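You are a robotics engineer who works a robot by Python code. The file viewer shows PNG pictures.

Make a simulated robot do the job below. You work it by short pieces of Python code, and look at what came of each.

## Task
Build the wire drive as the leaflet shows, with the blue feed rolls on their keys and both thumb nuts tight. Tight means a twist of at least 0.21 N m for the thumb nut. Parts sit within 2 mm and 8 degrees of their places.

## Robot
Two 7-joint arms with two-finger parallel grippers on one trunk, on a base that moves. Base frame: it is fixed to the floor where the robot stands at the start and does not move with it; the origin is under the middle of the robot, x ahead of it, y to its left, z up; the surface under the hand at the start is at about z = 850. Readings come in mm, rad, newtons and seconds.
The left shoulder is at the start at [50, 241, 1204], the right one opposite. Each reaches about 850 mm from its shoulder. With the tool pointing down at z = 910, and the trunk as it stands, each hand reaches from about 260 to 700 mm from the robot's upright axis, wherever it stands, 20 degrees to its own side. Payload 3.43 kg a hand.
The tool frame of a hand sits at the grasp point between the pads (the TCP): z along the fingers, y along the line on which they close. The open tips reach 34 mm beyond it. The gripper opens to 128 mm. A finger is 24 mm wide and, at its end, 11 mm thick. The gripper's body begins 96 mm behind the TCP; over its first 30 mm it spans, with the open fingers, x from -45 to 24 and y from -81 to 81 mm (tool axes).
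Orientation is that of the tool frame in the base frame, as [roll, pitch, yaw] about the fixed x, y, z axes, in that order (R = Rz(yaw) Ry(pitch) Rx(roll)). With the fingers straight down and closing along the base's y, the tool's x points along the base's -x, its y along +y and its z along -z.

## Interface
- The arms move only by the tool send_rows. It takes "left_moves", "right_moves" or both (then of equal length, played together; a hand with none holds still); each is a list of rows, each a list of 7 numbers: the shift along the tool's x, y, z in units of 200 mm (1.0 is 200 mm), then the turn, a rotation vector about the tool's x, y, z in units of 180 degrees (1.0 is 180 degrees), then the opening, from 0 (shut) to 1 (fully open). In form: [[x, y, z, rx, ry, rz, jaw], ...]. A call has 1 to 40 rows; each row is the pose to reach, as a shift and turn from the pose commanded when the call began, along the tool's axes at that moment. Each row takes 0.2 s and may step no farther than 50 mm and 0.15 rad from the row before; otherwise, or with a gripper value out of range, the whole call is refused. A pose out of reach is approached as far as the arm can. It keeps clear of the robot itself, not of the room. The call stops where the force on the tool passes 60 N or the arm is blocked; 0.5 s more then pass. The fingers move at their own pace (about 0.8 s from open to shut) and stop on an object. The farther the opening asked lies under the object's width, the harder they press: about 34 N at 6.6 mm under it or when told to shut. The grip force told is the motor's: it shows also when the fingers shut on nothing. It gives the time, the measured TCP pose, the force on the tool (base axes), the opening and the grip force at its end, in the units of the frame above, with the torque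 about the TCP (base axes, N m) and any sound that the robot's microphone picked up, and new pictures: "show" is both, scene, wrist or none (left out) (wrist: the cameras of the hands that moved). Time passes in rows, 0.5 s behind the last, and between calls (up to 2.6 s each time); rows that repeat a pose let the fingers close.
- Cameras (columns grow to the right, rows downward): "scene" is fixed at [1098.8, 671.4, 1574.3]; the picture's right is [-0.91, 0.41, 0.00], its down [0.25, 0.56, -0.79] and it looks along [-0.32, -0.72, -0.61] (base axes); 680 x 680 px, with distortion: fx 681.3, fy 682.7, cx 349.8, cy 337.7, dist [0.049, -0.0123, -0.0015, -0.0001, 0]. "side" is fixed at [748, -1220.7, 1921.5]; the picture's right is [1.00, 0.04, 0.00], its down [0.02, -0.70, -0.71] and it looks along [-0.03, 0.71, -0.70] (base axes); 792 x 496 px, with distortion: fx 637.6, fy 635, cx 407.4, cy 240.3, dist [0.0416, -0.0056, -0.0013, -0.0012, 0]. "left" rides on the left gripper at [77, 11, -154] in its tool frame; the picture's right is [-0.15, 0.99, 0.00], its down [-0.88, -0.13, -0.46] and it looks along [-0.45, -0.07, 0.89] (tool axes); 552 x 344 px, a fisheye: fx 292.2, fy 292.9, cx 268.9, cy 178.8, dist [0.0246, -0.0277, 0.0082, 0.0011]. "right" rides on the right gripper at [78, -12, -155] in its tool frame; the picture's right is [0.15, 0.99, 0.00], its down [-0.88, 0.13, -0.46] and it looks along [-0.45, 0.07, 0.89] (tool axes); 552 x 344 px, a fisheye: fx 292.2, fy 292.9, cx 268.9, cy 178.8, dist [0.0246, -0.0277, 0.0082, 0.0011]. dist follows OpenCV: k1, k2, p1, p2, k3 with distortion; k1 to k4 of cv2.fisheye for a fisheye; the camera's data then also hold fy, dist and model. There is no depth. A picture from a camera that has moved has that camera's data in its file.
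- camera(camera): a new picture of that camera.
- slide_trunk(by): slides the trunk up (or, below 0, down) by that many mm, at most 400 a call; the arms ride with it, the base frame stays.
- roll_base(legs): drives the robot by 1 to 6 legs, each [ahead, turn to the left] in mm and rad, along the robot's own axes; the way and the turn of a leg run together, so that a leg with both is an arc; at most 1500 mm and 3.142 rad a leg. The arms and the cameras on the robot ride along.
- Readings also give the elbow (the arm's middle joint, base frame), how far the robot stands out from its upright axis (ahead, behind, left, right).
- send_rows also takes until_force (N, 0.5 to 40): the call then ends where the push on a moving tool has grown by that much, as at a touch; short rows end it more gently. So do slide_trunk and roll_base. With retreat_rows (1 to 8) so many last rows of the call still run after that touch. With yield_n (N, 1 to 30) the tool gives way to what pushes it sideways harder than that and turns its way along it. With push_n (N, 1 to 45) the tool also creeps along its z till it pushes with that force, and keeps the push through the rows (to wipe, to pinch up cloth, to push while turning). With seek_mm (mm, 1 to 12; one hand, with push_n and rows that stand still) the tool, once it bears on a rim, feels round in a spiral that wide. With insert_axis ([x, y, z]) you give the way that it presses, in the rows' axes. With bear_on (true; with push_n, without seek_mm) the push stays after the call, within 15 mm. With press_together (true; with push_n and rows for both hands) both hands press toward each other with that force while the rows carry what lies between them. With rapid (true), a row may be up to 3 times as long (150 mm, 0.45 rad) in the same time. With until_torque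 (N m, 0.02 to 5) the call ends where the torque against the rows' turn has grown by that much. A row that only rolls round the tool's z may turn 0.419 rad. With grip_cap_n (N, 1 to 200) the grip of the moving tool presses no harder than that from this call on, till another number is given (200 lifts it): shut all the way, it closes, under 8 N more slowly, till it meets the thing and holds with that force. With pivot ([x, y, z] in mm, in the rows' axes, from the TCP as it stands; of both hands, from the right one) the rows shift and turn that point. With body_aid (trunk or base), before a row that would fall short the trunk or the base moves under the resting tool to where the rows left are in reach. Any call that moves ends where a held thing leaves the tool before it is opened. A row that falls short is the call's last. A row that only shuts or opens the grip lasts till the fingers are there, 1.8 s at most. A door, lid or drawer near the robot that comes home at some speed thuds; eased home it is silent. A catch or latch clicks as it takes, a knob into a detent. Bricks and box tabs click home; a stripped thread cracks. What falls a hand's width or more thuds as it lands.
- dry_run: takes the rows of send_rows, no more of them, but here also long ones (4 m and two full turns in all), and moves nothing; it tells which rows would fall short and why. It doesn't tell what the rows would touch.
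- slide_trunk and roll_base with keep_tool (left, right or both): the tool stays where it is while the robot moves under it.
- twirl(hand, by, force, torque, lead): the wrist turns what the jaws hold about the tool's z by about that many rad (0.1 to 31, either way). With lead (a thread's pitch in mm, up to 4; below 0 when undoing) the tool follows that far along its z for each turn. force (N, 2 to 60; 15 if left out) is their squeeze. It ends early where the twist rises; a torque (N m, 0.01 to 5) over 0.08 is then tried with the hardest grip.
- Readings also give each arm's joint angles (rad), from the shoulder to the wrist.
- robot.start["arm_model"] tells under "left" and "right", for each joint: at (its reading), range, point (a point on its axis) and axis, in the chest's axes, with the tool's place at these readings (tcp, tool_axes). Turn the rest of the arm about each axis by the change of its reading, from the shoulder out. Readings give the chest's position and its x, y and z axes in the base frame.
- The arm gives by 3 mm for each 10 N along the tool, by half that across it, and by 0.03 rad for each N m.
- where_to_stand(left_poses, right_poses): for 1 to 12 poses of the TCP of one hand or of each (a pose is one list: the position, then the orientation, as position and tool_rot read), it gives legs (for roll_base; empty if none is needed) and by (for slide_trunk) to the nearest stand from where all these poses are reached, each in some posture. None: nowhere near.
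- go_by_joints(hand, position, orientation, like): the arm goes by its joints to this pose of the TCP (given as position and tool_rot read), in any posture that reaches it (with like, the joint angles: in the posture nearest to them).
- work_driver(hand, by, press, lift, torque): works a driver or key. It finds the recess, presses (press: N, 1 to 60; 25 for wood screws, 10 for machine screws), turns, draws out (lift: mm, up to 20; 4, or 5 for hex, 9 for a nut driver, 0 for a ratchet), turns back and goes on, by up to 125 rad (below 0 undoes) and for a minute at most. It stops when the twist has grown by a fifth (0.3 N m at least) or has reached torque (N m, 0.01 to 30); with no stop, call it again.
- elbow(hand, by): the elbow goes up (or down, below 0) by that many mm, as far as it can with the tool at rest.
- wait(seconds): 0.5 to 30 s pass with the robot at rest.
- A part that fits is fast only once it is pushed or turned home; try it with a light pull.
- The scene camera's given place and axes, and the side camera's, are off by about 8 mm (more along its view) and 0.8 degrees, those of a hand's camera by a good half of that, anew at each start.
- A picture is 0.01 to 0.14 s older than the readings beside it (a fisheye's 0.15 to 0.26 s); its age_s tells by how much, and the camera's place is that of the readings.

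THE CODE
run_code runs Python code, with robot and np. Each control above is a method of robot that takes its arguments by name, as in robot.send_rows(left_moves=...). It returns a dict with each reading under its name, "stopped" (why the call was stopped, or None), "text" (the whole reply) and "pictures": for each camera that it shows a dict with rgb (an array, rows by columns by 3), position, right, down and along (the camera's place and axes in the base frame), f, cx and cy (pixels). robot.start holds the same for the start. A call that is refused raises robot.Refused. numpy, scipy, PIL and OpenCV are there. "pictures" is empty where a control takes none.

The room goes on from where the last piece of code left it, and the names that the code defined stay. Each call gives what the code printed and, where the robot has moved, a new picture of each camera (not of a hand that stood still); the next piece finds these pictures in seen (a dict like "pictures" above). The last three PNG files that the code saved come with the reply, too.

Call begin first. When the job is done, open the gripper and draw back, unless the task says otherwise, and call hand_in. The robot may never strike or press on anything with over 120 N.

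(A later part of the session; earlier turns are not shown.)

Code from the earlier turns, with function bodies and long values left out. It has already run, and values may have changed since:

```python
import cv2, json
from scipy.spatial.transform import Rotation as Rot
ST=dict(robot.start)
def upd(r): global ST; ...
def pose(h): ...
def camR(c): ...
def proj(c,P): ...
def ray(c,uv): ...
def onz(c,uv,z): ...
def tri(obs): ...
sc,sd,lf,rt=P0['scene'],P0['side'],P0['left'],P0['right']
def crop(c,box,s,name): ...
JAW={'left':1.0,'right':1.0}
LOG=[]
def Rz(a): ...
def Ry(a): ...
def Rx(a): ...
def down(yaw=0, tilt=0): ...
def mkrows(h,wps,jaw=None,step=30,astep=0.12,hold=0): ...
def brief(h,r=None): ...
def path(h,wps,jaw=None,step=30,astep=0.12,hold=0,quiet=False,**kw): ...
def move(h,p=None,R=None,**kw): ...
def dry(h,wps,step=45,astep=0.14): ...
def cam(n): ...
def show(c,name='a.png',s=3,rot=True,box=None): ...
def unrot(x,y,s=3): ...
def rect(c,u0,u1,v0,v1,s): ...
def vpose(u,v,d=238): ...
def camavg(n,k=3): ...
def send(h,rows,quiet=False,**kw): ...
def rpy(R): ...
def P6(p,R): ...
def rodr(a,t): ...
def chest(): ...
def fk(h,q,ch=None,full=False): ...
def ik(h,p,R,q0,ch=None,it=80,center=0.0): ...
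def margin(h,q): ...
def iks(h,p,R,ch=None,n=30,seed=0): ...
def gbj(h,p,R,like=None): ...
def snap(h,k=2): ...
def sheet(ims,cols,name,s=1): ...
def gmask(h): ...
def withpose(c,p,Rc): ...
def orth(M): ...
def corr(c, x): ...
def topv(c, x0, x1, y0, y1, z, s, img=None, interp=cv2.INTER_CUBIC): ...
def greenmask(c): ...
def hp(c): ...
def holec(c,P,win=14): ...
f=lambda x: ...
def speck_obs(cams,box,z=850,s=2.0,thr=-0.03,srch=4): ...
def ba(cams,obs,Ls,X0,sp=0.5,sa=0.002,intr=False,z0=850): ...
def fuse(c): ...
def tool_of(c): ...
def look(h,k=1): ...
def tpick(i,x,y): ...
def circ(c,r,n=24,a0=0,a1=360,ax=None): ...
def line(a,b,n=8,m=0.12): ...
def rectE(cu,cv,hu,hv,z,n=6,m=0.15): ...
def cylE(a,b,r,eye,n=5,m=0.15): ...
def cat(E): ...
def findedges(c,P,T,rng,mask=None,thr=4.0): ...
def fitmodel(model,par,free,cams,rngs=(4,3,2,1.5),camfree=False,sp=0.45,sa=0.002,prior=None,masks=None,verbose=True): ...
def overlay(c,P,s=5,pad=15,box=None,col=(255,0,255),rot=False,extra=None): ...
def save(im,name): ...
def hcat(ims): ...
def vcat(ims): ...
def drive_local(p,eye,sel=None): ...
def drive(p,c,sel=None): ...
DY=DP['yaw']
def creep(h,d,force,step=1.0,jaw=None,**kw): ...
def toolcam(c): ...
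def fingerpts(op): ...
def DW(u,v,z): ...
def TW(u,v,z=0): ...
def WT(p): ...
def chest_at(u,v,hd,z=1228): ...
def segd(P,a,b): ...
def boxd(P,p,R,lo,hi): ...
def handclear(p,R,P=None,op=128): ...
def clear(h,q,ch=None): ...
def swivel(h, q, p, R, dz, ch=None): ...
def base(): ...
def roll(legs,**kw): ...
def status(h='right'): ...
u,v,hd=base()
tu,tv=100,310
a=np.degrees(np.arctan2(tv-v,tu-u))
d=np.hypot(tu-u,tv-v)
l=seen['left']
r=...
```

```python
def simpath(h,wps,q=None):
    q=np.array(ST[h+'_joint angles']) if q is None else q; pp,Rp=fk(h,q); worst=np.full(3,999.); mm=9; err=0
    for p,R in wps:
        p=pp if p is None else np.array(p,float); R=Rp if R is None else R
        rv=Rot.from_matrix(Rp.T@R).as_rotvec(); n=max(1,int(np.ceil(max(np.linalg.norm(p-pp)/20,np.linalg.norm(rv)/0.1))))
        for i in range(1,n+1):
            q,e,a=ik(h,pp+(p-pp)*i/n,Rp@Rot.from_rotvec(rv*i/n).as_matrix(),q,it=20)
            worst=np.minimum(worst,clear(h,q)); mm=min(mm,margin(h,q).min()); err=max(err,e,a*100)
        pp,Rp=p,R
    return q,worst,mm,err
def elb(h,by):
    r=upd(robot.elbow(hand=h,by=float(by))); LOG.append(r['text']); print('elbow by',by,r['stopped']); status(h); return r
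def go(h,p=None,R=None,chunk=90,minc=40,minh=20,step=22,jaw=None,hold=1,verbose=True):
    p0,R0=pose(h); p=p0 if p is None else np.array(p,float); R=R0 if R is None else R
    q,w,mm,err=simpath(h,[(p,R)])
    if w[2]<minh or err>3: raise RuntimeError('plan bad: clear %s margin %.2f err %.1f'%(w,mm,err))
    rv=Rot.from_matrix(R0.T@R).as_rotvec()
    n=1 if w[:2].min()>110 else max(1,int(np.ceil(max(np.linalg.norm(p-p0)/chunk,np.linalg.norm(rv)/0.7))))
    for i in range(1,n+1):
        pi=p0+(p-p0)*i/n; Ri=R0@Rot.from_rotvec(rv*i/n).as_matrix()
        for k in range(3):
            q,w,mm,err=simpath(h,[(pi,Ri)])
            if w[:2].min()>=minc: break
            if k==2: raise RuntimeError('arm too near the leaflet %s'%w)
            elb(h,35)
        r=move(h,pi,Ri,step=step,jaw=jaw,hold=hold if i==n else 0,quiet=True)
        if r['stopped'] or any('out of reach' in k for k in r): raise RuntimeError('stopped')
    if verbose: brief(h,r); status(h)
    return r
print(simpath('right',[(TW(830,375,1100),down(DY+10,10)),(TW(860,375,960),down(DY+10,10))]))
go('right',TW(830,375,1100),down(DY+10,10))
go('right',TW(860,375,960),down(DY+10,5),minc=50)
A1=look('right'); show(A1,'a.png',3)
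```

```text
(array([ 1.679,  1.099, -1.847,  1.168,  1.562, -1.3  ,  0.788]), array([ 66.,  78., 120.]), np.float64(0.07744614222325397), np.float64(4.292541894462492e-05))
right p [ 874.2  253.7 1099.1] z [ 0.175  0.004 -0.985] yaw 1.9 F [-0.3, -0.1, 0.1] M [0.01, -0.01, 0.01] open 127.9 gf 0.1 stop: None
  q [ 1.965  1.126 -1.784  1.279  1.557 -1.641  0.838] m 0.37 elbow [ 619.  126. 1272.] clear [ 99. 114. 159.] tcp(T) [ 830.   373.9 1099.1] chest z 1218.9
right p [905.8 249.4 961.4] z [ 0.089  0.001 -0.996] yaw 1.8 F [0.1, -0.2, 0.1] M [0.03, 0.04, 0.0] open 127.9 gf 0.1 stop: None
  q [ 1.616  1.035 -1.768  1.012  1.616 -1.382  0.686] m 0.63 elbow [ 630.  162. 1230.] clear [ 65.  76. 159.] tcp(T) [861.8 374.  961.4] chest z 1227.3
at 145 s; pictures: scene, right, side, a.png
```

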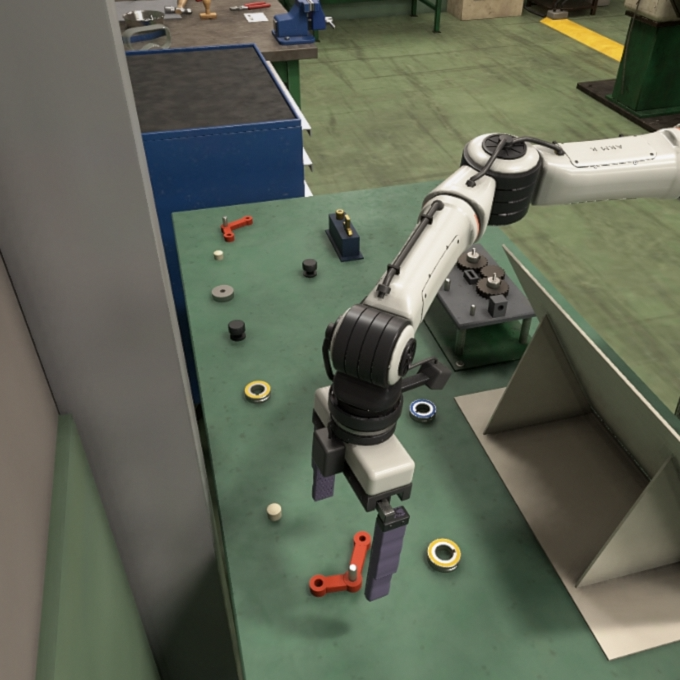

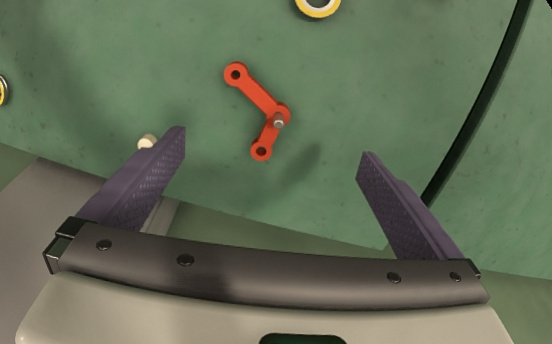

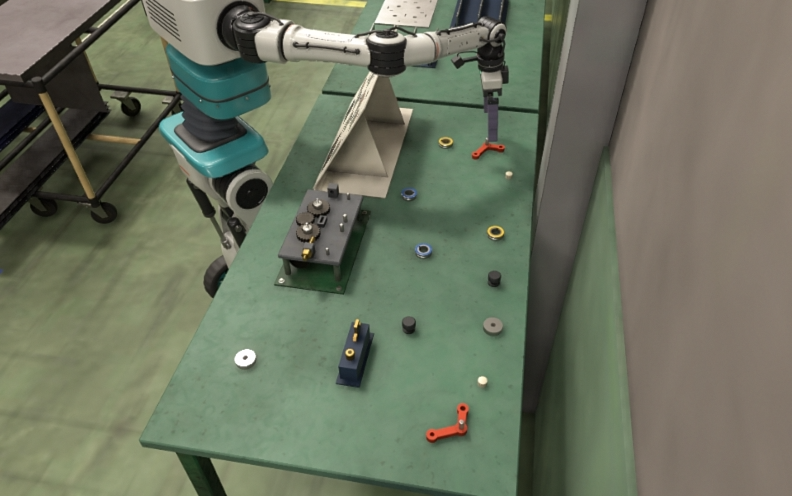

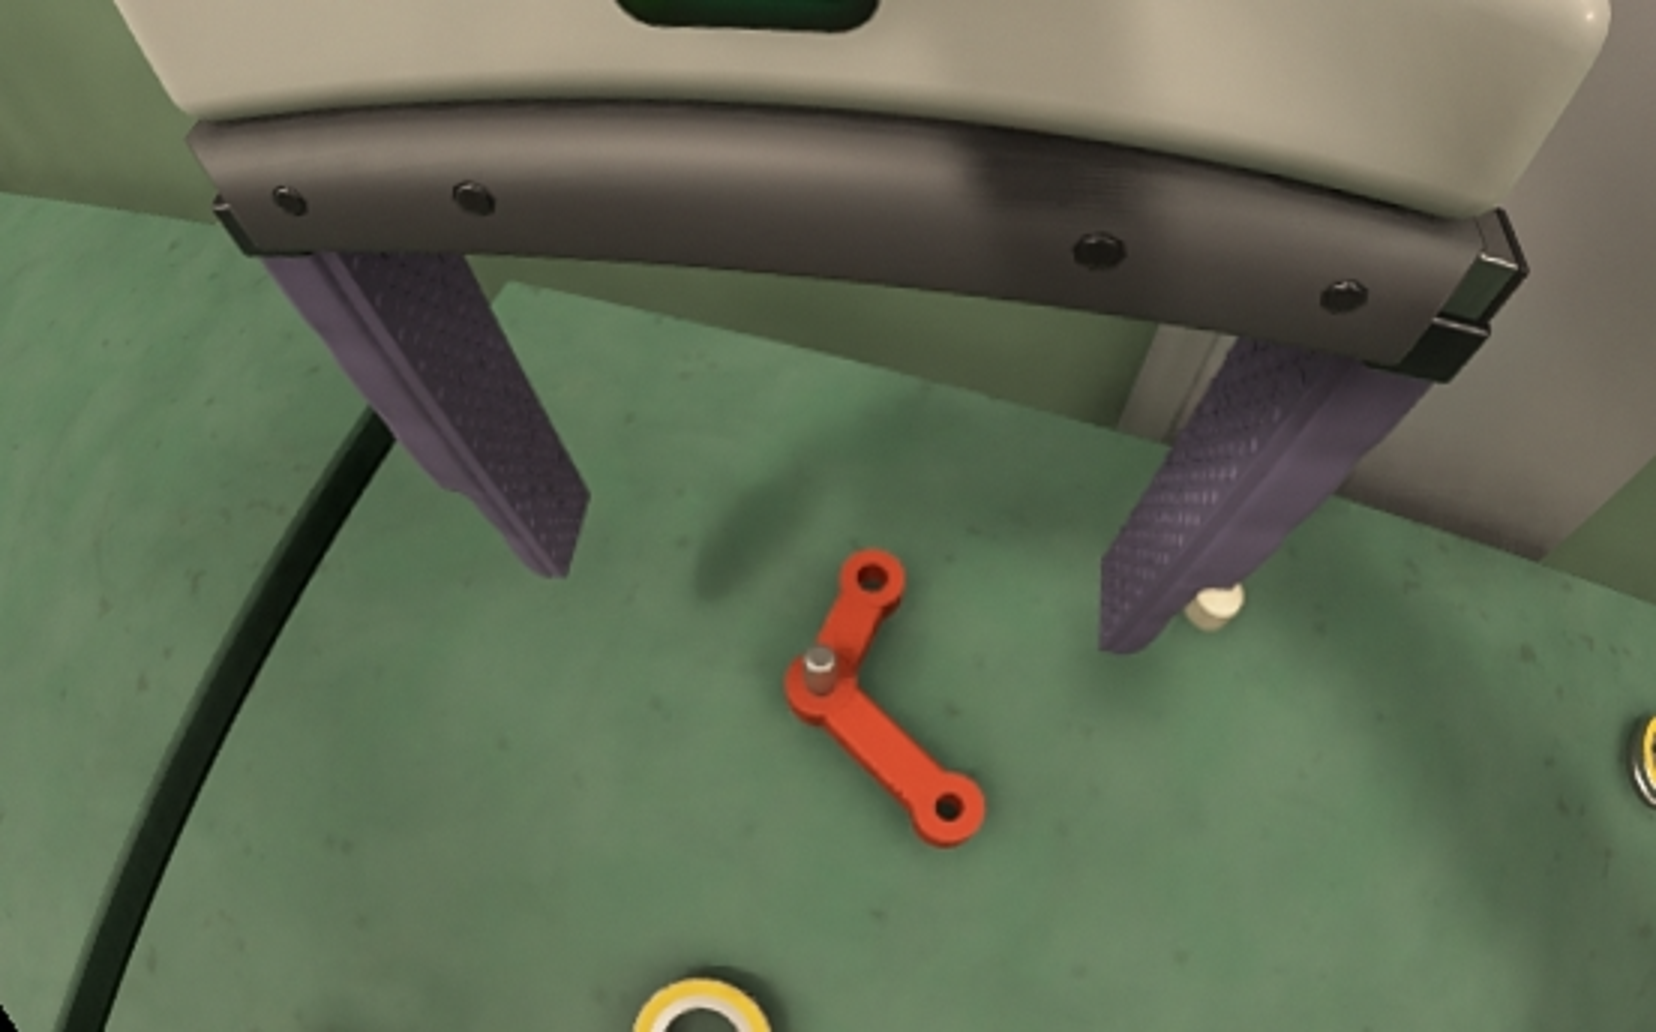

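```python
go('right',TW(855,365,935),down(DY+64,0),minc=45)
A2=look('right')
def un3(x,y): return unrot(x,y)
Pp=onz(A1,un3(820,683),860); Pl=onz(A1,un3(948,807),860); Ps=onz(A1,un3(872,577),860)
ang=lambda d: np.degrees(np.arctan2(d[1],d[0]))
print(Pp,np.linalg.norm(Pl-Pp),ang(Pl-Pp),np.linalg.norm(Ps-Pp),ang(Ps-Pp))
ARM=dict(x=Pp[0],y=Pp[1],z=860,yaw=ang(Pl-Pp),L1=np.linalg.norm(Pl-Pp),L2=np.linalg.norm(Ps-Pp),a2=(ang(Ps-Pp)-ang(Pl-Pp)+180)%360-180,r0=10.5,r1=9.5,r2=9.5,h1=3.5,h2=4.3,w=6,t=10,pr=4,ph=18,rx=0,ry=0)
def arm_local(p,eye,sel=None):
    d2=np.array([np.cos(np.radians(p['a2'])),np.sin(np.radians(p['a2'])),0]); n2=np.array([-d2[1],d2[0],0]); d1=np.array([1.,0,0]); n1=np.array([0,1.,0])
    E={}
    E['h1']=[circ(d1*p['L1'],p['h1'],14)]; E['h2']=[circ(d2*p['L2'],p['h2'],14)]
    def sil(e):  # outline: use the bottom edge where the side wall faces the camera
        P,T=e; N=np.c_[T[:,1],-T[:,0],0*T[:,0]]; f=((eye-P)*N).sum(1)>0 if 'face' not in p else p['face']; P=P.copy(); P[f,2]-=p['t']; return P,T
    E['b1']=[sil(circ(d1*p['L1'],p['r1'],16,-125,125))]; E['b2']=[sil(circ(d2*p['L2'],p['r2'],16,p['a2']-125,p['a2']+125))]
    m=p['a2']/2+180; E['b0']=[sil(circ((0,0,0),p['r0'],10,m-70,m+70))]
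    E['l1']=[sil(line(d1*12-n1*p['w'],d1*(p['L1']-10)-n1*p['w'],6)),sil(line(d1*(p['L1']-10)+n1*p['w'],d1*12+n1*p['w'],6))]
    E['l2']=[sil(line(d2*12-n2*p['w'],d2*(p['L2']-10)-n2*p['w'],4)),sil(line(d2*(p['L2']-10)+n2*p['w'],d2*12+n2*p['w'],4))]
    E['pin']=cylE((0,0,0),(0,0,p['ph']),p['pr'],eye,5,0.15)
    return cat([e for k in E if sel is None or k in sel for e in E[k]])
def posed(local):
    def f(p,c,sel=None):
        R=p.get('R0',np.eye(3))@Rz(p['yaw'])@Ry(p.get('ry',0))@Rx(p.get('rx',0)); o=np.array([p['x'],p['y'],p['z']]); P,T=local(p,R.T@(c['position']-o),sel if sel is not None else p.get('sel')); return P@R.T+o,T@R.T
    return f
armM=posed(arm_local)
ARM,cs=fitmodel(armM,ARM,['x','y','yaw','L1','L2','a2','r0','r1','r2','h1','h2','w','pr'],[A1,A2],camfree=True)
save(hcat([overlay(c,armM(ARM,c)[0],7) for c in cs]),'a.png')
```

```text
right p [898.4 239.9 934.9] z [-0.     0.006 -1.   ] yaw 56.0 F [0.4, 0.7, 0.2] M [-0.03, -0.04, 0.02] open 127.9 gf 0.2 stop: None
  q [ 1.513  1.012 -1.686  0.911  1.653 -1.419 -0.346] m 0.59 elbow [ 629.  168. 1213.] clear [ 50.  61. 187.] tcp(T) [855.8 363.6 934.9] chest z 1227.3
[904.034 253.43  860.   ] 53.875097892158536 -126.36188679215074 39.78105954156482 -14.578334496884965
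x=904.43(0.53) y=253.64(0.53) yaw=-126.38(0.20) L1=54.81(0.24) L2=39.63(0.20) a2=110.99(0.41) r0=10.52(0.18) r1=10.32(0.11) r2=10.59(0.12) h1=4.09(0.11) h2=5.00(0.10) w=6.91(0.10) pr=4.77(0.15) | n 193 med|r| 0.20
at 148 s; pictures: scene, right, side, a.png
```

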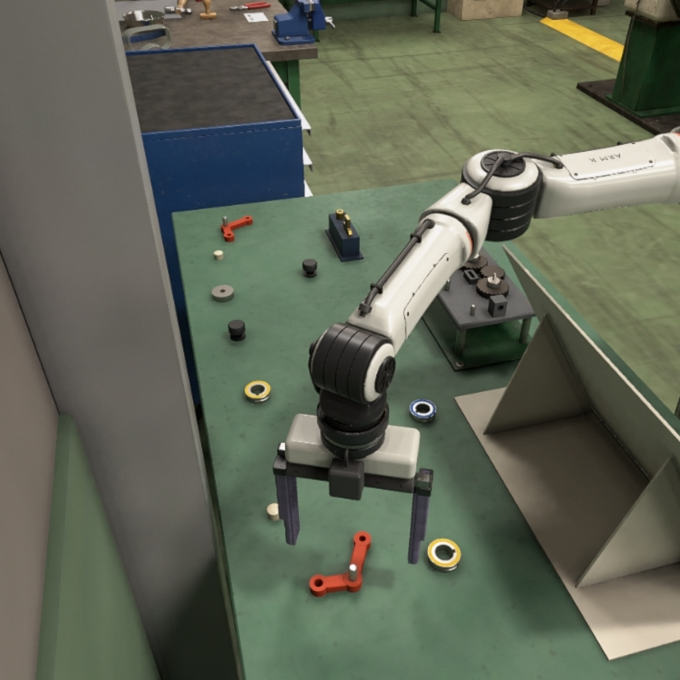

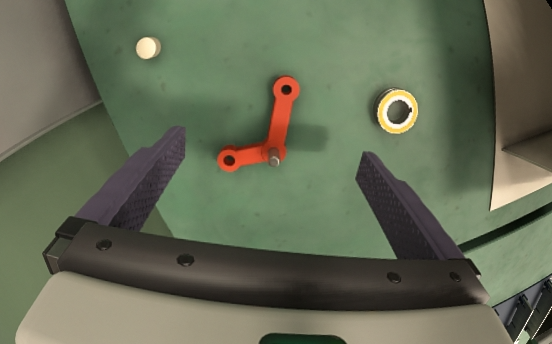

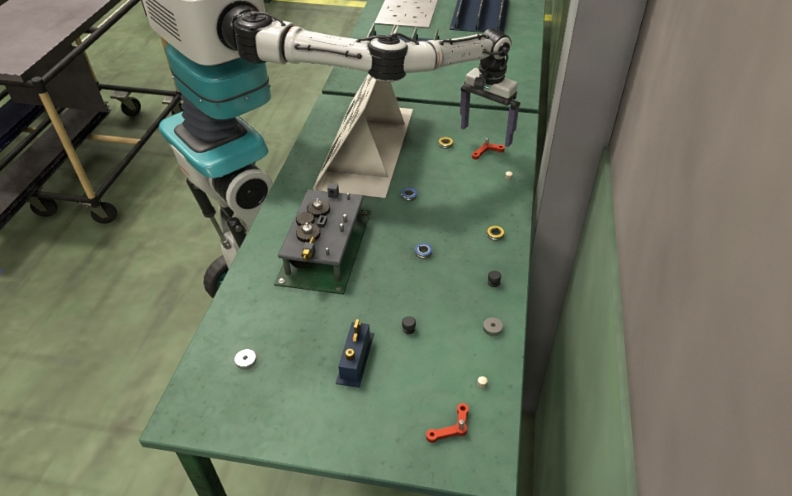

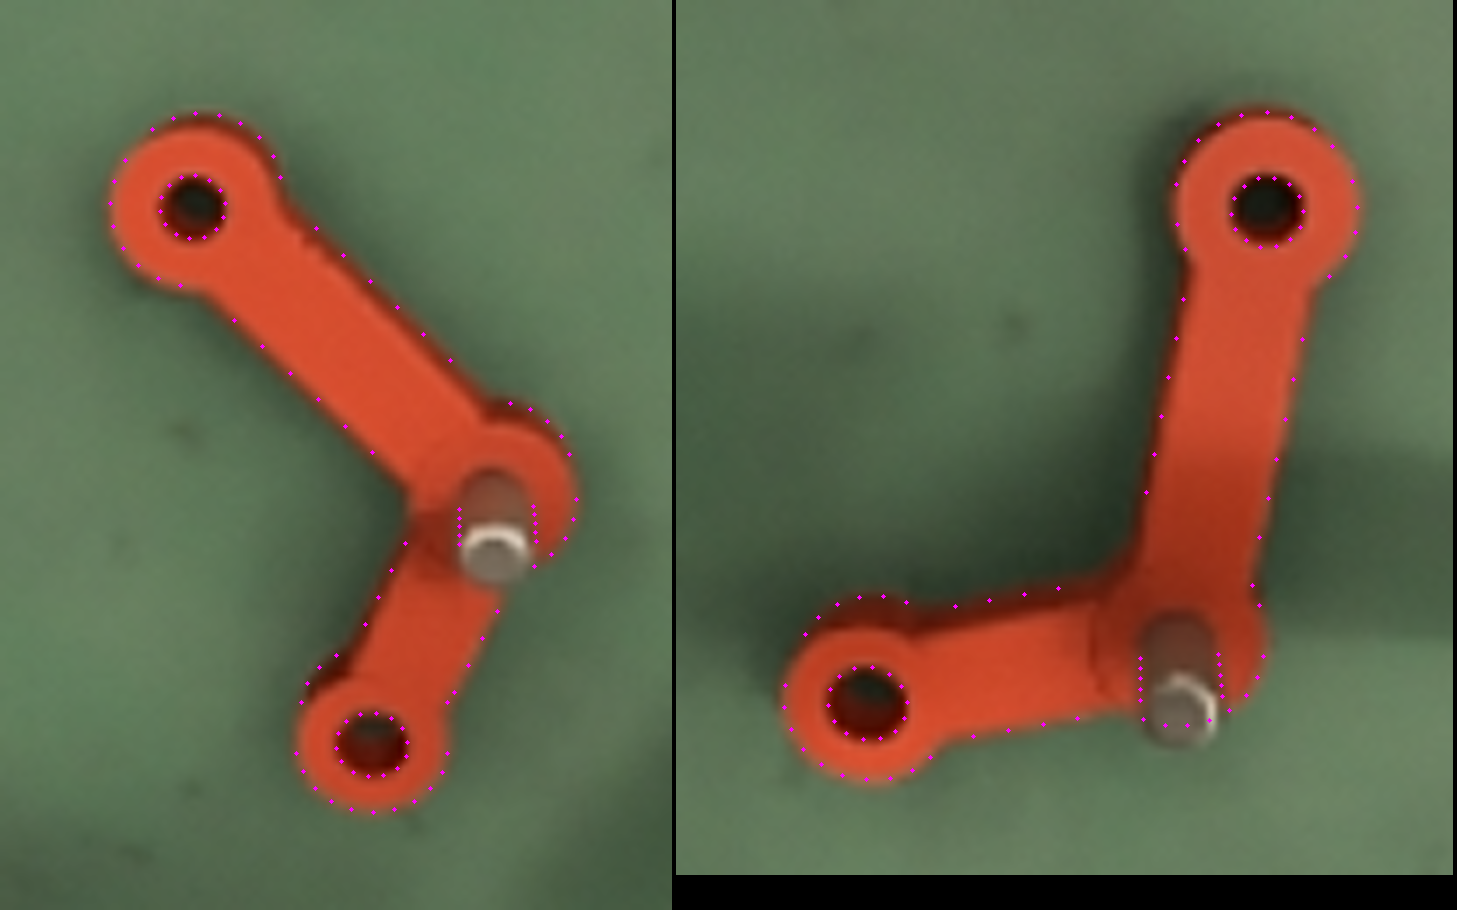

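```python
def jaw(h,mm,n=3,**kw):
    r=send(h,[[0,0,0,0,0,0,float(np.clip(mm/128,0,1))]]*n,**kw); return r
def unit(a): return np.array([np.cos(np.radians(a)),np.sin(np.radians(a)),0])
def tool_est(h='right'):
    c=look(h); return tool_of(c)+(c,)
elb('right',35)
g=np.array([ARM['x'],ARM['y'],0])+unit(ARM['yaw'])*28; Rg=down(ARM['yaw']+180)
go('right',g+[0,0,905],Rg,jaw=36/128,minc=45,hold=3)
c=look('right'); A3=c
P,_=fitmodel(armM,ARM,['x','y','yaw'],[c])
tp,tR=tool_of(c); g2=np.array([P['x'],P['y'],0])+unit(P['yaw'])*28; print('offset in tool',tR.T@(g2+[0,0,886]-tp))
save(overlay(c,armM(P,c)[0],7,pad=30),'a.png')
```

```text
elbow by 35 None
  q [ 1.754  0.962 -2.175  0.909  1.95  -1.283 -0.377] m 0.39 elbow [ 632.  181. 1247.] clear [ 79.  94. 188.] tcp(T) [855.3 364.1 936.8] chest z 1225.1
right p [887.8 230.1 903.3] z [-0.003 -0.    -1.   ] yaw 53.4 F [-0.3, -0.7, -0.4] M [-0.01, 0.01, 0.01] open 35.8 gf 0.1 stop: None
  q [ 1.66   1.007 -2.1    0.963  1.885 -1.234 -0.302] m 0.47 elbow [ 631.  169. 1232.] clear [ 66.  77. 183.] tcp(T) [846.7 352.4 903.3] chest z 1226.7
x=903.83(0.12) y=253.88(0.13) yaw=-126.58(0.18) | n 67 med|r| 0.30
offset in tool [-1.155  1.435 17.17 ]
at 150 s; pictures: scene, right, side, a.png
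```

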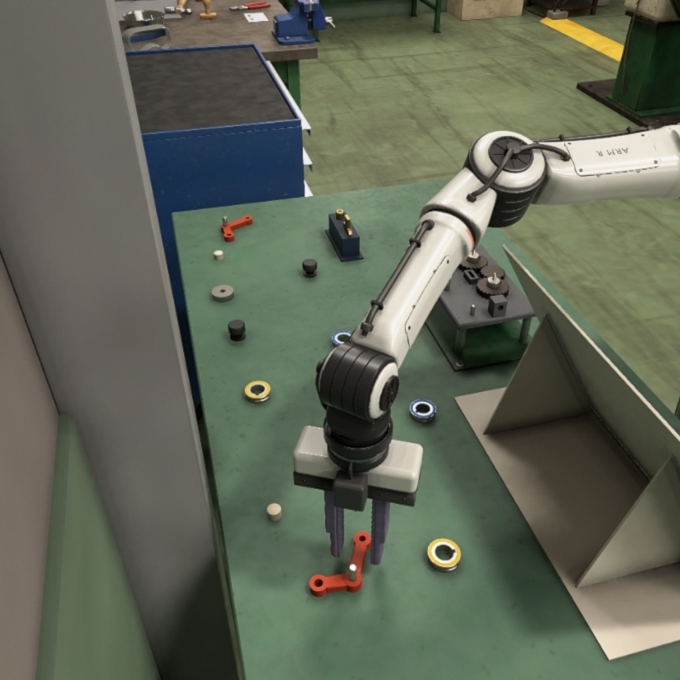

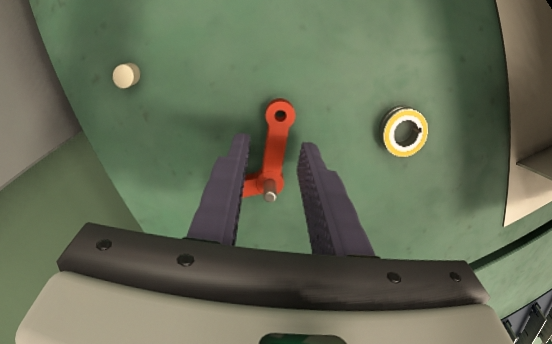

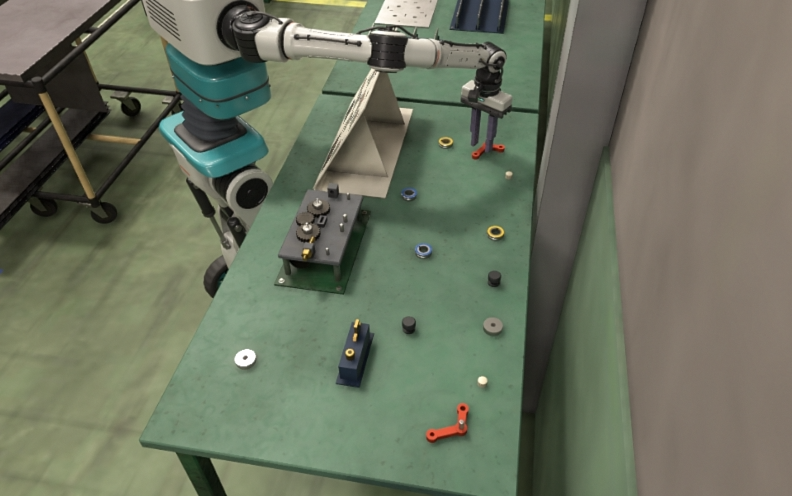

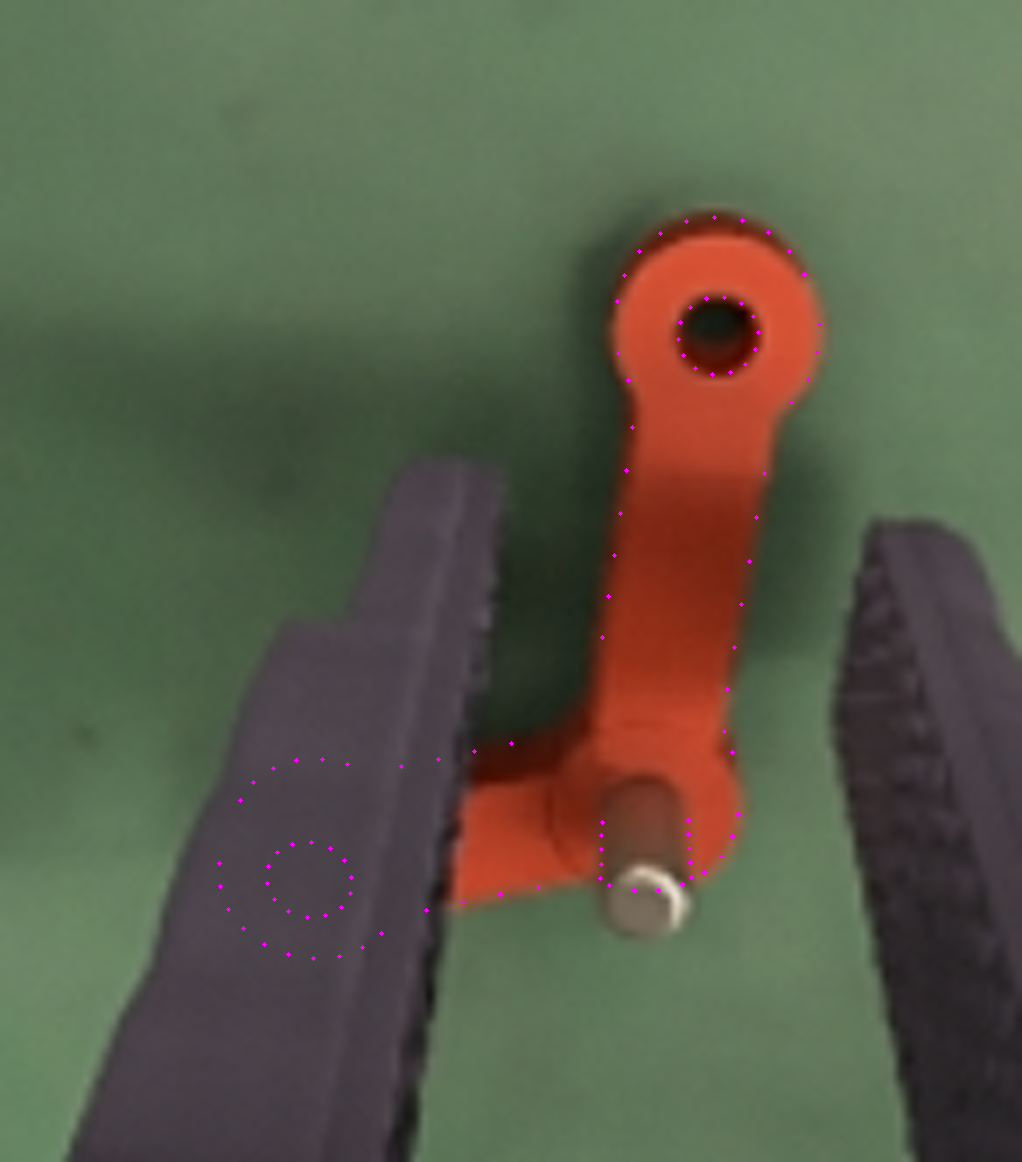

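```python
def rel(h,d,rv=(0,0,0),step=5,jawv=None,hold=0,**kw):
    # shift d and turn rv (rad), both in tool axes
    d=np.array(d,float); rv=np.array(rv,float); n=max(1,int(np.ceil(max(np.linalg.norm(d)/step,np.linalg.norm(rv)/0.1)))); j=JAW[h] if jawv is None else jawv
    rows=[[*map(float,d*i/n/200),*map(float,rv*i/n/np.pi),float(j)] for i in range(1,n+1)]; rows+=[rows[-1]]*hold
    return send(h,rows,**kw)
def relw(h,d,**kw): return rel(h,pose(h)[1].T@np.array(d,float),**kw)
rel('right',(-1.1,1.4,17.0),step=3,until_force=4)
jaw('right',0,5)
G1=look('right')
relw('right',(0,0,25),step=6,hold=1); G2=look('right'); status()
save(hcat([cv2.resize(c['rgb'][70:260,190:350],None,fx=5,fy=5,interpolation=cv2.INTER_CUBIC) for c in(G1,G2)]),'a.png')
```

```text
right p [887.2 231.4 886.1] z [-0.005 -0.    -1.   ] yaw 53.5 F [-0.8, 0.1, 0.5] M [-0.01, 0.05, -0.02] open 35.8 gf 0.1 stop: None
right p [887.3 231.5 886. ] z [-0.005 -0.    -1.   ] yaw 53.5 F [-0.5, 0.3, -0.3] M [0.01, 0.0, 0.03] open 13.8 gf 34.1 stop: None
right p [886.7 231.9 911.2] z [-0.006  0.001 -1.   ] yaw 53.5 F [0.1, 0.1, -1.1] M [-0.01, -0.01, 0.0] open 13.8 gf 34.1 stop: None
  q [ 1.669  1.016 -2.077  0.976  1.866 -1.257 -0.293] m 0.49 elbow [ 630.  165. 1235.] clear [ 67.  79. 180.] tcp(T) [845.4 354.  911.2] chest z 1226.7
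at 155 s; pictures: scene, right, side, a.png
```

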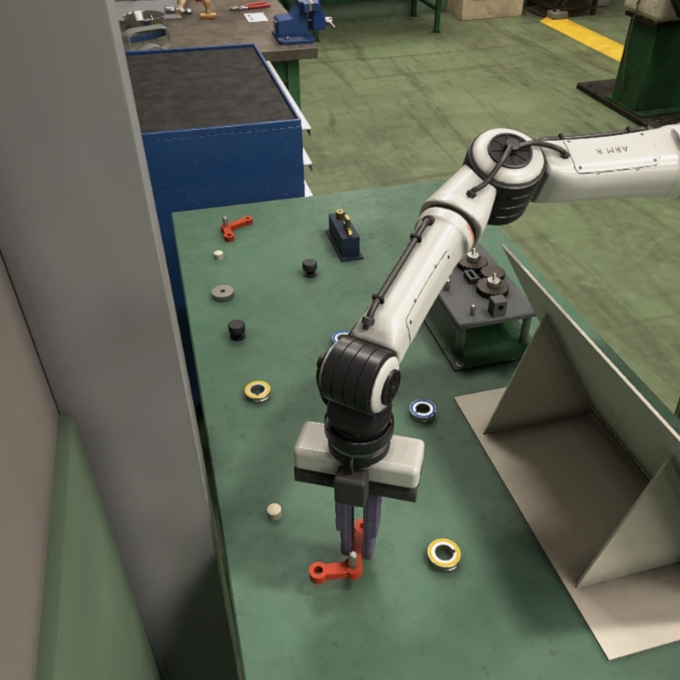

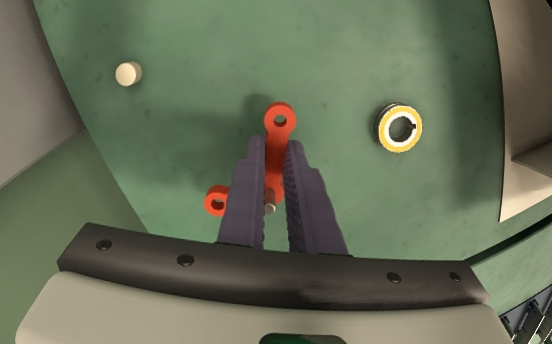

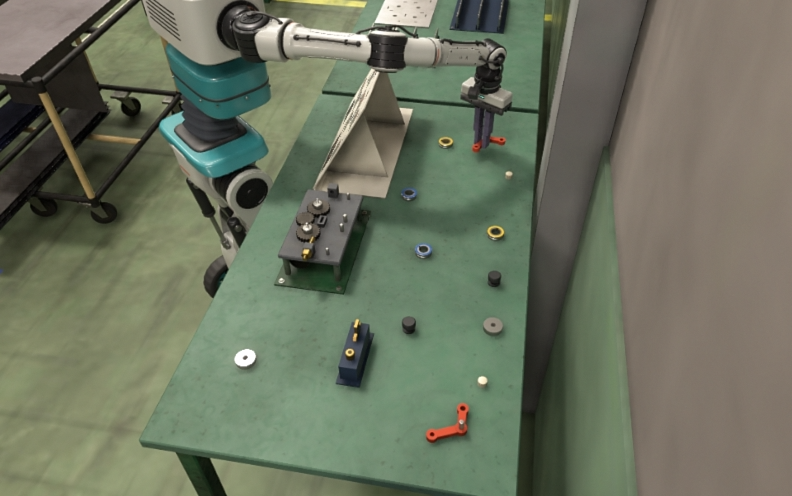

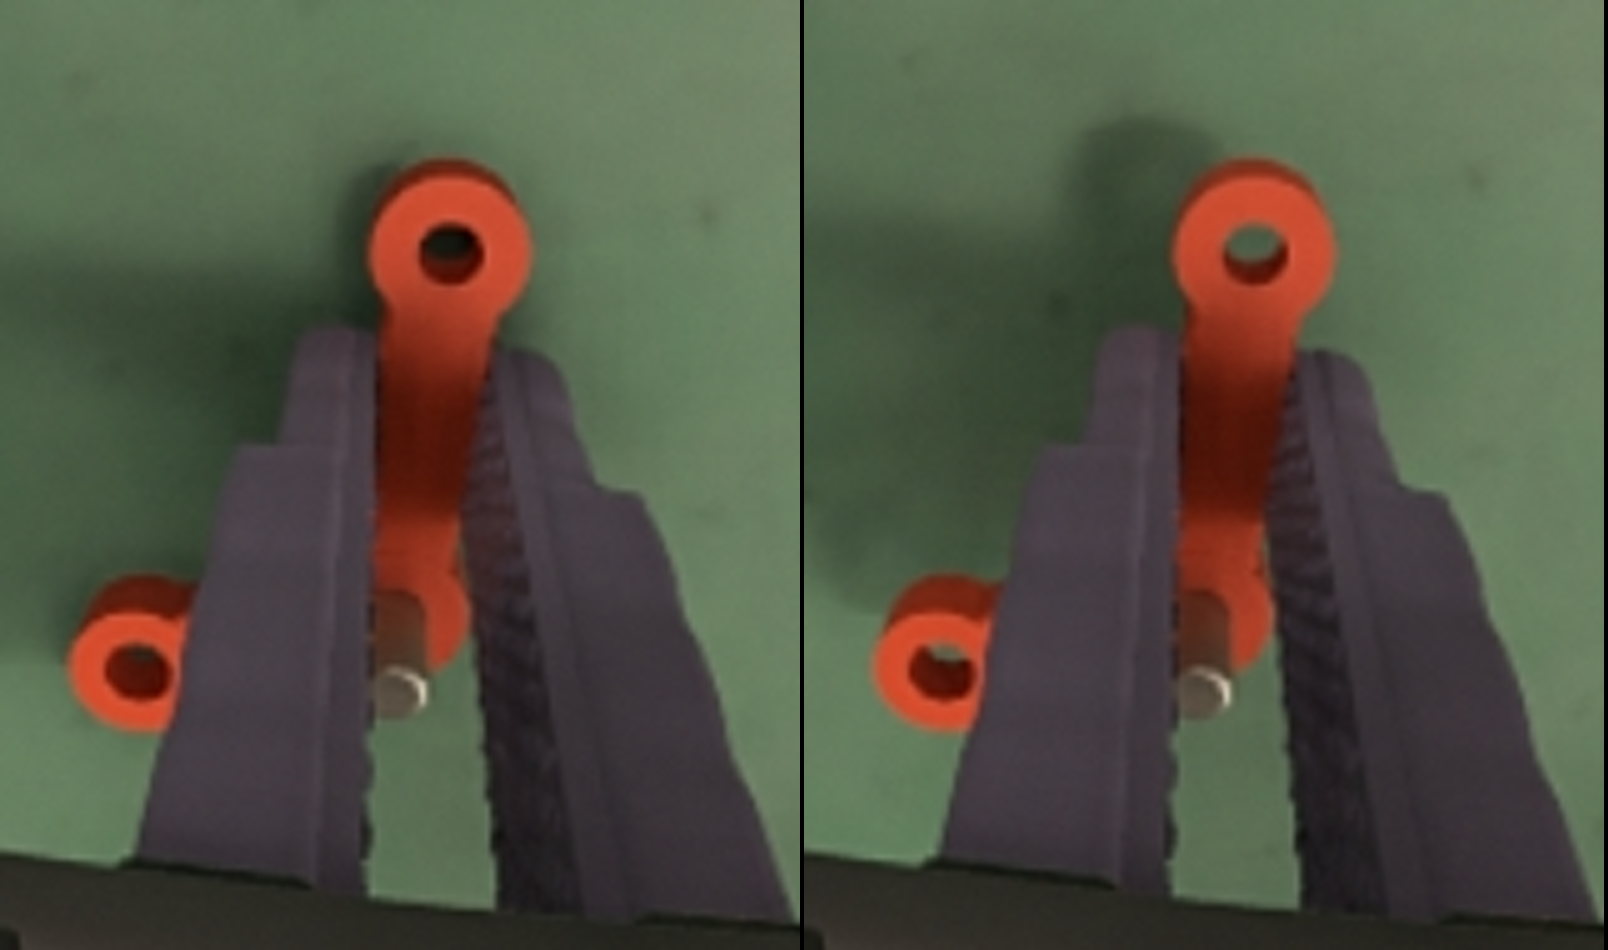

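```python
go('right',TW(840,340,960),None,verbose=False)
go('right',TW(800,100,960),down(DY+108),verbose=False)
go('right',TW(692,-15,950),down(DY+108))
go('right',TW(692,-15,894),down(DY+108))
r=creep('right',(0,0,-12),2.5,0.8)
jaw('right',30,4)
relw('right',(0,0,45),step=10,hold=1); status()
AV=[look('right')]
```

```text
right p [ 682.4 -112.7  950.4] z [-0.    -0.001 -1.   ] yaw 100.0 F [-0.6, -0.1, -0.5] M [0.0, -0.01, 0.0] open 13.8 gf 33.9 stop: None
  q [ 1.965  2.272 -1.77   1.731  1.339 -1.716 -1.536] m 0.29 elbow [ 403.  -99. 1147.] clear [189. 121. 115.] tcp(T) [691.5 -15.8 950.4] chest z 1222.4
right p [ 683.2 -113.1  892.1] z [-0.001 -0.001 -1.   ] yaw 99.9 F [0.1, 0.4, -1.7] M [0.0, -0.03, 0.01] open 13.8 gf 33.9 stop: None
  q [ 1.979  2.279 -1.944  1.691  1.306 -1.55  -1.539] m 0.29 elbow [ 405.  -98. 1139.] clear [187. 108. 120.] tcp(T) [692.3 -16.1 892.1] chest z 1222.4
right p [ 683.  -113.   886.3] z [-0.001 -0.001 -1.   ] yaw 99.9 F [0.1, 0.3, -0.2] M [-0.03, 0.0, -0.03] open 13.8 gf 33.6 stop: stopped in row 11 (right hand): the force on the tool changed by as much as was asked; the commanded pose now lies on the row's line, as far along as the tool got
  extra {'stopped in row 11 (right hand)': "the force on the tool changed by as much as was asked; the commanded pose now lies on the row's line, as far along as the tool got"}
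right p [ 683.  -113.   886.3] z [-0.001 -0.001 -1.   ] yaw 99.9 F [-0.1, 0.6, -0.3] M [0.02, -0.01, 0.01] open 29.9 gf 0.1 stop: None
right p [ 683.4 -110.6  930.9] z [-0.    -0.003 -1.   ] yaw 99.9 F [0.2, 0.0, -0.1] M [-0.02, 0.01, 0.0] open 29.9 gf 0.1 stop: None
  q [ 1.927  2.267 -1.819  1.723  1.351 -1.634 -1.527] m 0.30 elbow [ 403. -101. 1151.] clear [191. 116. 114.] tcp(T) [692.2 -13.6 930.9] chest z 1222.4
at 168 s; pictures: scene, right, side
```

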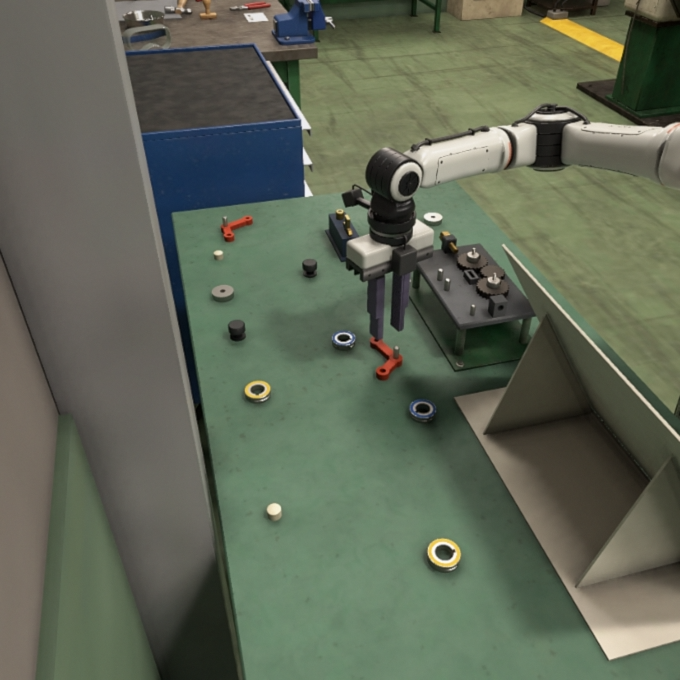

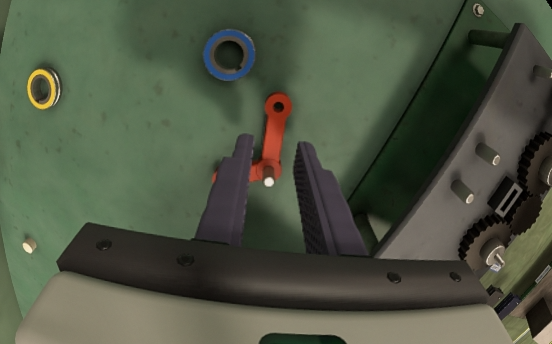

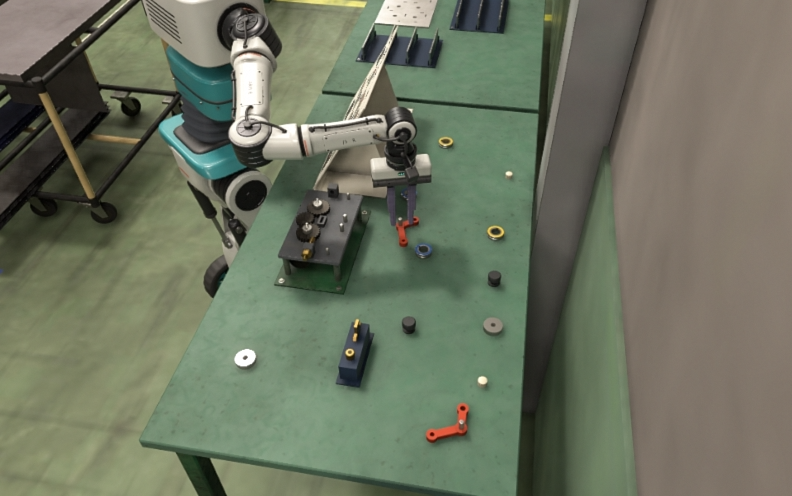

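```python
Pc,e=tri([(A2,(147,47)),(A3,(125,75))]); print(Pc,e,onz(A3,(125,75),862),WT(Pc))
def cyl_local(p,eye,sel=None):
    E={'top':[circ((0,0,0),p['r'],24)]}
    a=np.degrees(np.arctan2(eye[1],eye[0]))
    E['bot']=[circ((0,0,-p['h']),p.get('rb',p['r']),10,a-70,a+70)]
    E['side']=cylE((0,0,-p['h']),(0,0,0),p['r'],eye,3,0.25)
    if 'ri' in p: E['hole']=[circ((0,0,0),p['ri'],16)]
    return cat([e for k in E if sel is None or k in sel for e in E[k]])
cylM=posed(cyl_local)
go('right',TW(740,0,980),down(DY+40,0),verbose=False)
elb('right',80)
go('right',TW(830,120,980),down(DY+5,20),minc=50)
go('right',TW(900,255,940),down(DY+5,20),minc=50,jaw=45/128)
C1=look('right')
Pc=onz(A3,(125,75),863)
CAP=dict(x=Pc[0],y=Pc[1],z=863,yaw=0,r=8,h=13)
CAP,cs=fitmodel(cylM,CAP,['x','y','z','r','h'],[C1,A2,A3,G1],camfree=True)
save(hcat([overlay(c,cylM(CAP,c)[0],8) for c in cs]),'a.png')
```

```text
[958.402 122.646 850.356] [0.5, 0.5] [952.567 125.048 862.   ] [931.71  255.913 850.356]
elbow by 80 None
  q [ 1.421  2.075 -1.534  1.56   1.648 -1.477 -0.337] m 0.49 elbow [ 452.  -89. 1245.] clear [191. 146. 108.] tcp(T) [740.6  -2.4 980.9] chest z 1222.0
right p [837.8   2.8 980.3] z [ 0.343 -0.016 -0.939] yaw -2.7 F [0.3, -0.3, -0.1] M [-0.01, 0.01, 0.0] open 29.9 gf 0.0 stop: None
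  q [ 1.419  1.881 -1.529  1.686  1.398 -1.18   0.644] m 0.68 elbow [ 507.  -60. 1232.] clear [157.  90.  72.] tcp(T) [829.1 120.3 980.3] chest z 1220.5
right p [926.8 125.4 940.1] z [ 0.343 -0.023 -0.939] yaw -3.2 F [0.9, -0.3, 0.1] M [0.01, -0.02, -0.01] open 45.1 gf 0.1 stop: None
  q [ 1.351  1.407 -1.503  1.326  1.319 -1.164  0.787] m 0.84 elbow [ 599.   52. 1206.] clear [ 58.  53. 148.] tcp(T) [900.  254.2 940.1] chest z 1220.5
x=954.83(1.23) y=124.43(0.45) z=862.69(2.19) r=8.82(0.10) h=11.65(0.28) | n 160 med|r| 0.08
at 177 s; pictures: scene, right, side, a.png
```

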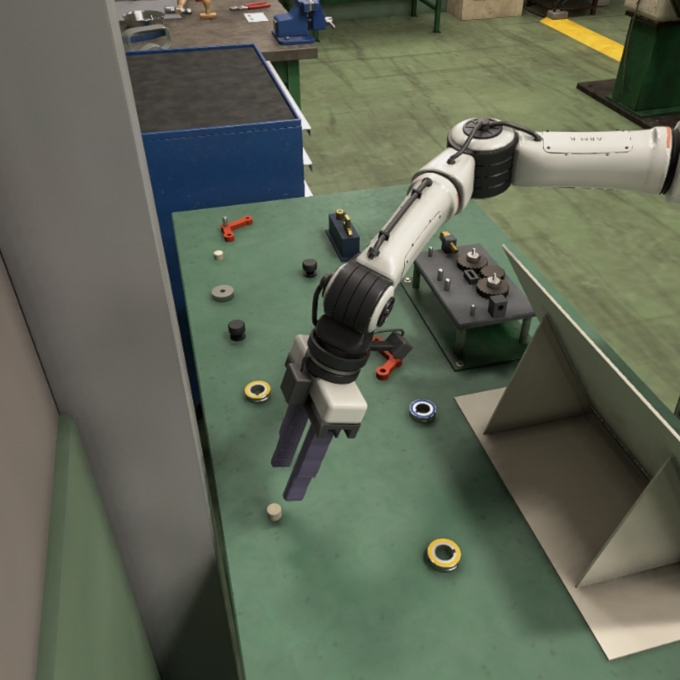

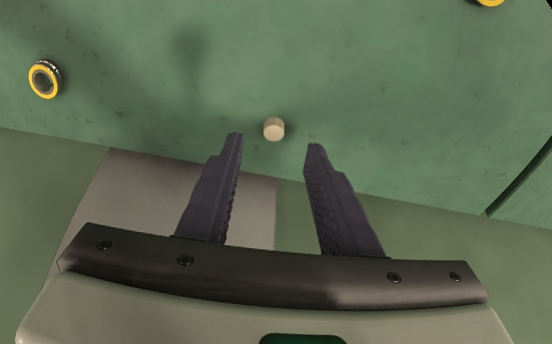

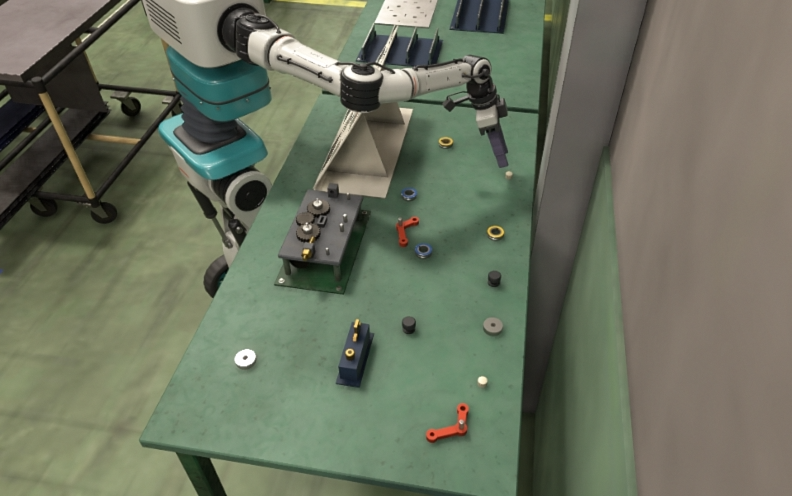

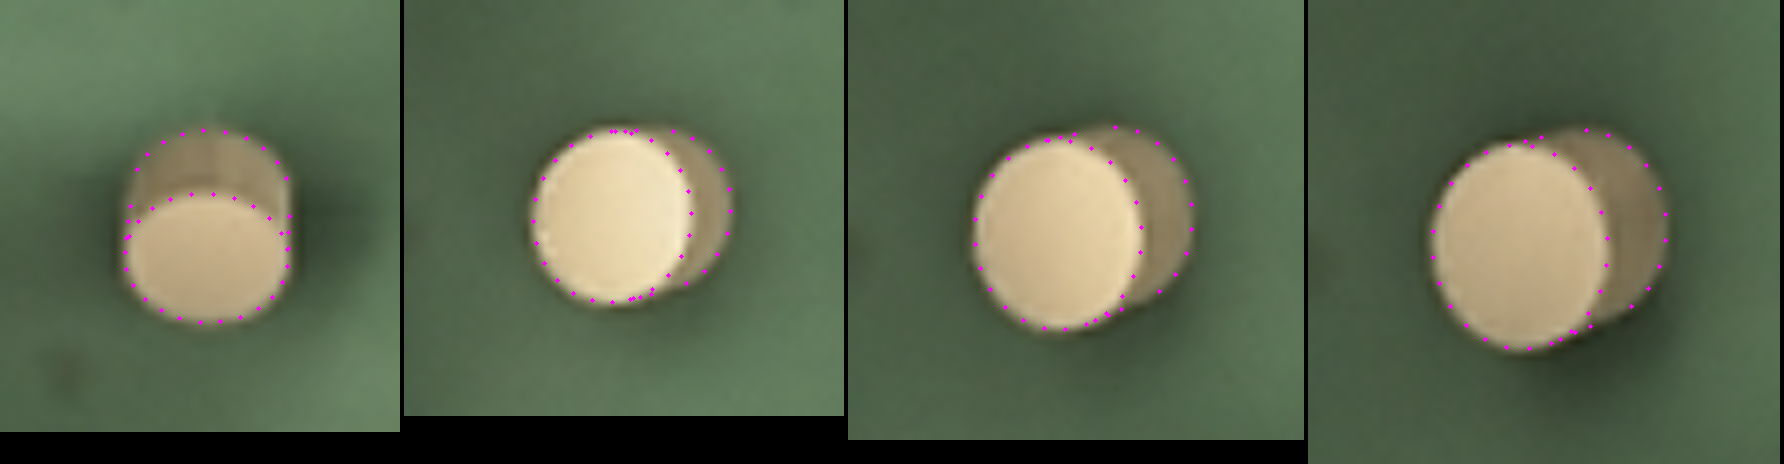

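```python
def grasp_pose(xy,R,zc,clr=2.0,xo=0.0,z0=850):
    low=min((R@np.array([s*12,0,34.]))[2] for s in(1,-1)); tz=z0+clr-low
    zt=(zc-tz-xo*R[2,0])/R[2,2]; off=R@np.array([xo,0,zt])
    return np.array([xy[0]-off[0],xy[1]-off[1],tz])
CAP.update(z=862,h=12,r=8.9)
CAP,cs=fitmodel(cylM,CAP,['x','y'],[C1,A2,A3,G1],camfree=True)
Rg=down(DY+5,20); g=grasp_pose((CAP['x'],CAP['y']),Rg,858,2,3); print(g,WT(g))
elb('right',25)
go('right',g+[0,0,18],Rg,jaw=36/128,minc=45,hold=2)
c=look('right'); P,_=fitmodel(cylM,CAP,['x','y'],[c]); tp,tR=tool_of(c)
d=grasp_pose((P['x'],P['y']),Rg,858,2,3)-tp; print(d)
r=relw('right',d,step=3,until_force=4)
jaw('right',0,5); G1=look('right')
relw('right',(0,0,30),step=6,hold=1); G2=look('right'); status()
def cr(c,box=(190,70,350,260),s=4): return cv2.resize(c['rgb'][box[1]:box[3],box[0]:box[2]],None,fx=s,fy=s,interpolation=cv2.INTER_CUBIC)
save(hcat([cr(c),cr(G1),cr(G2)]),'a.png')
```

```text
x=955.35(0.37) y=124.30(0.33) | n 160 med|r| 0.11
[947.616 124.71  888.054] [920.742 256.444 888.054]
elbow by 25 None
  q [ 1.325  1.401 -1.489  1.321  1.316 -1.15   0.789] m 0.86 elbow [ 599.   52. 1212.] clear [ 61.  56. 149.] tcp(T) [900.5 254.7 940.2] chest z 1226.6
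elbow by 35 None
  q [ 1.325  1.401 -1.489  1.321  1.316 -1.15   0.789] m 0.86 elbow [ 599.   52. 1212.] clear [ 61.  56. 149.] tcp(T) [900.5 254.6 940.2] chest z 1226.6
elbow by 35 None
  q [ 1.325  1.401 -1.489  1.321  1.316 -1.15   0.789] m 0.86 elbow [ 599.   52. 1212.] clear [ 61.  56. 149.] tcp(T) [900.5 254.6 940.2] chest z 1226.6
Traceback (most recent call last):
  File "code35", line 10, in <module>
    go('right',g+[0,0,18],Rg,jaw=36/128,minc=45,hold=2)
    ~~^^^^^^^^^^^^^^^^^^^^^^^^^^^^^^^^^^^^^^^^^^^^^^^^^
  File "code29", line 25, in go
    if k==2: raise RuntimeError('arm too near the leaflet %s'%w)
             ^^^^^^^^^^^^^^^^^^^^^^^^^^^^^^^^^^^^^^^^^^^^^^^^^^^
RuntimeError: arm too near the leaflet [ 42.  44. 163.]
at 181 s; pictures: scene, side
```

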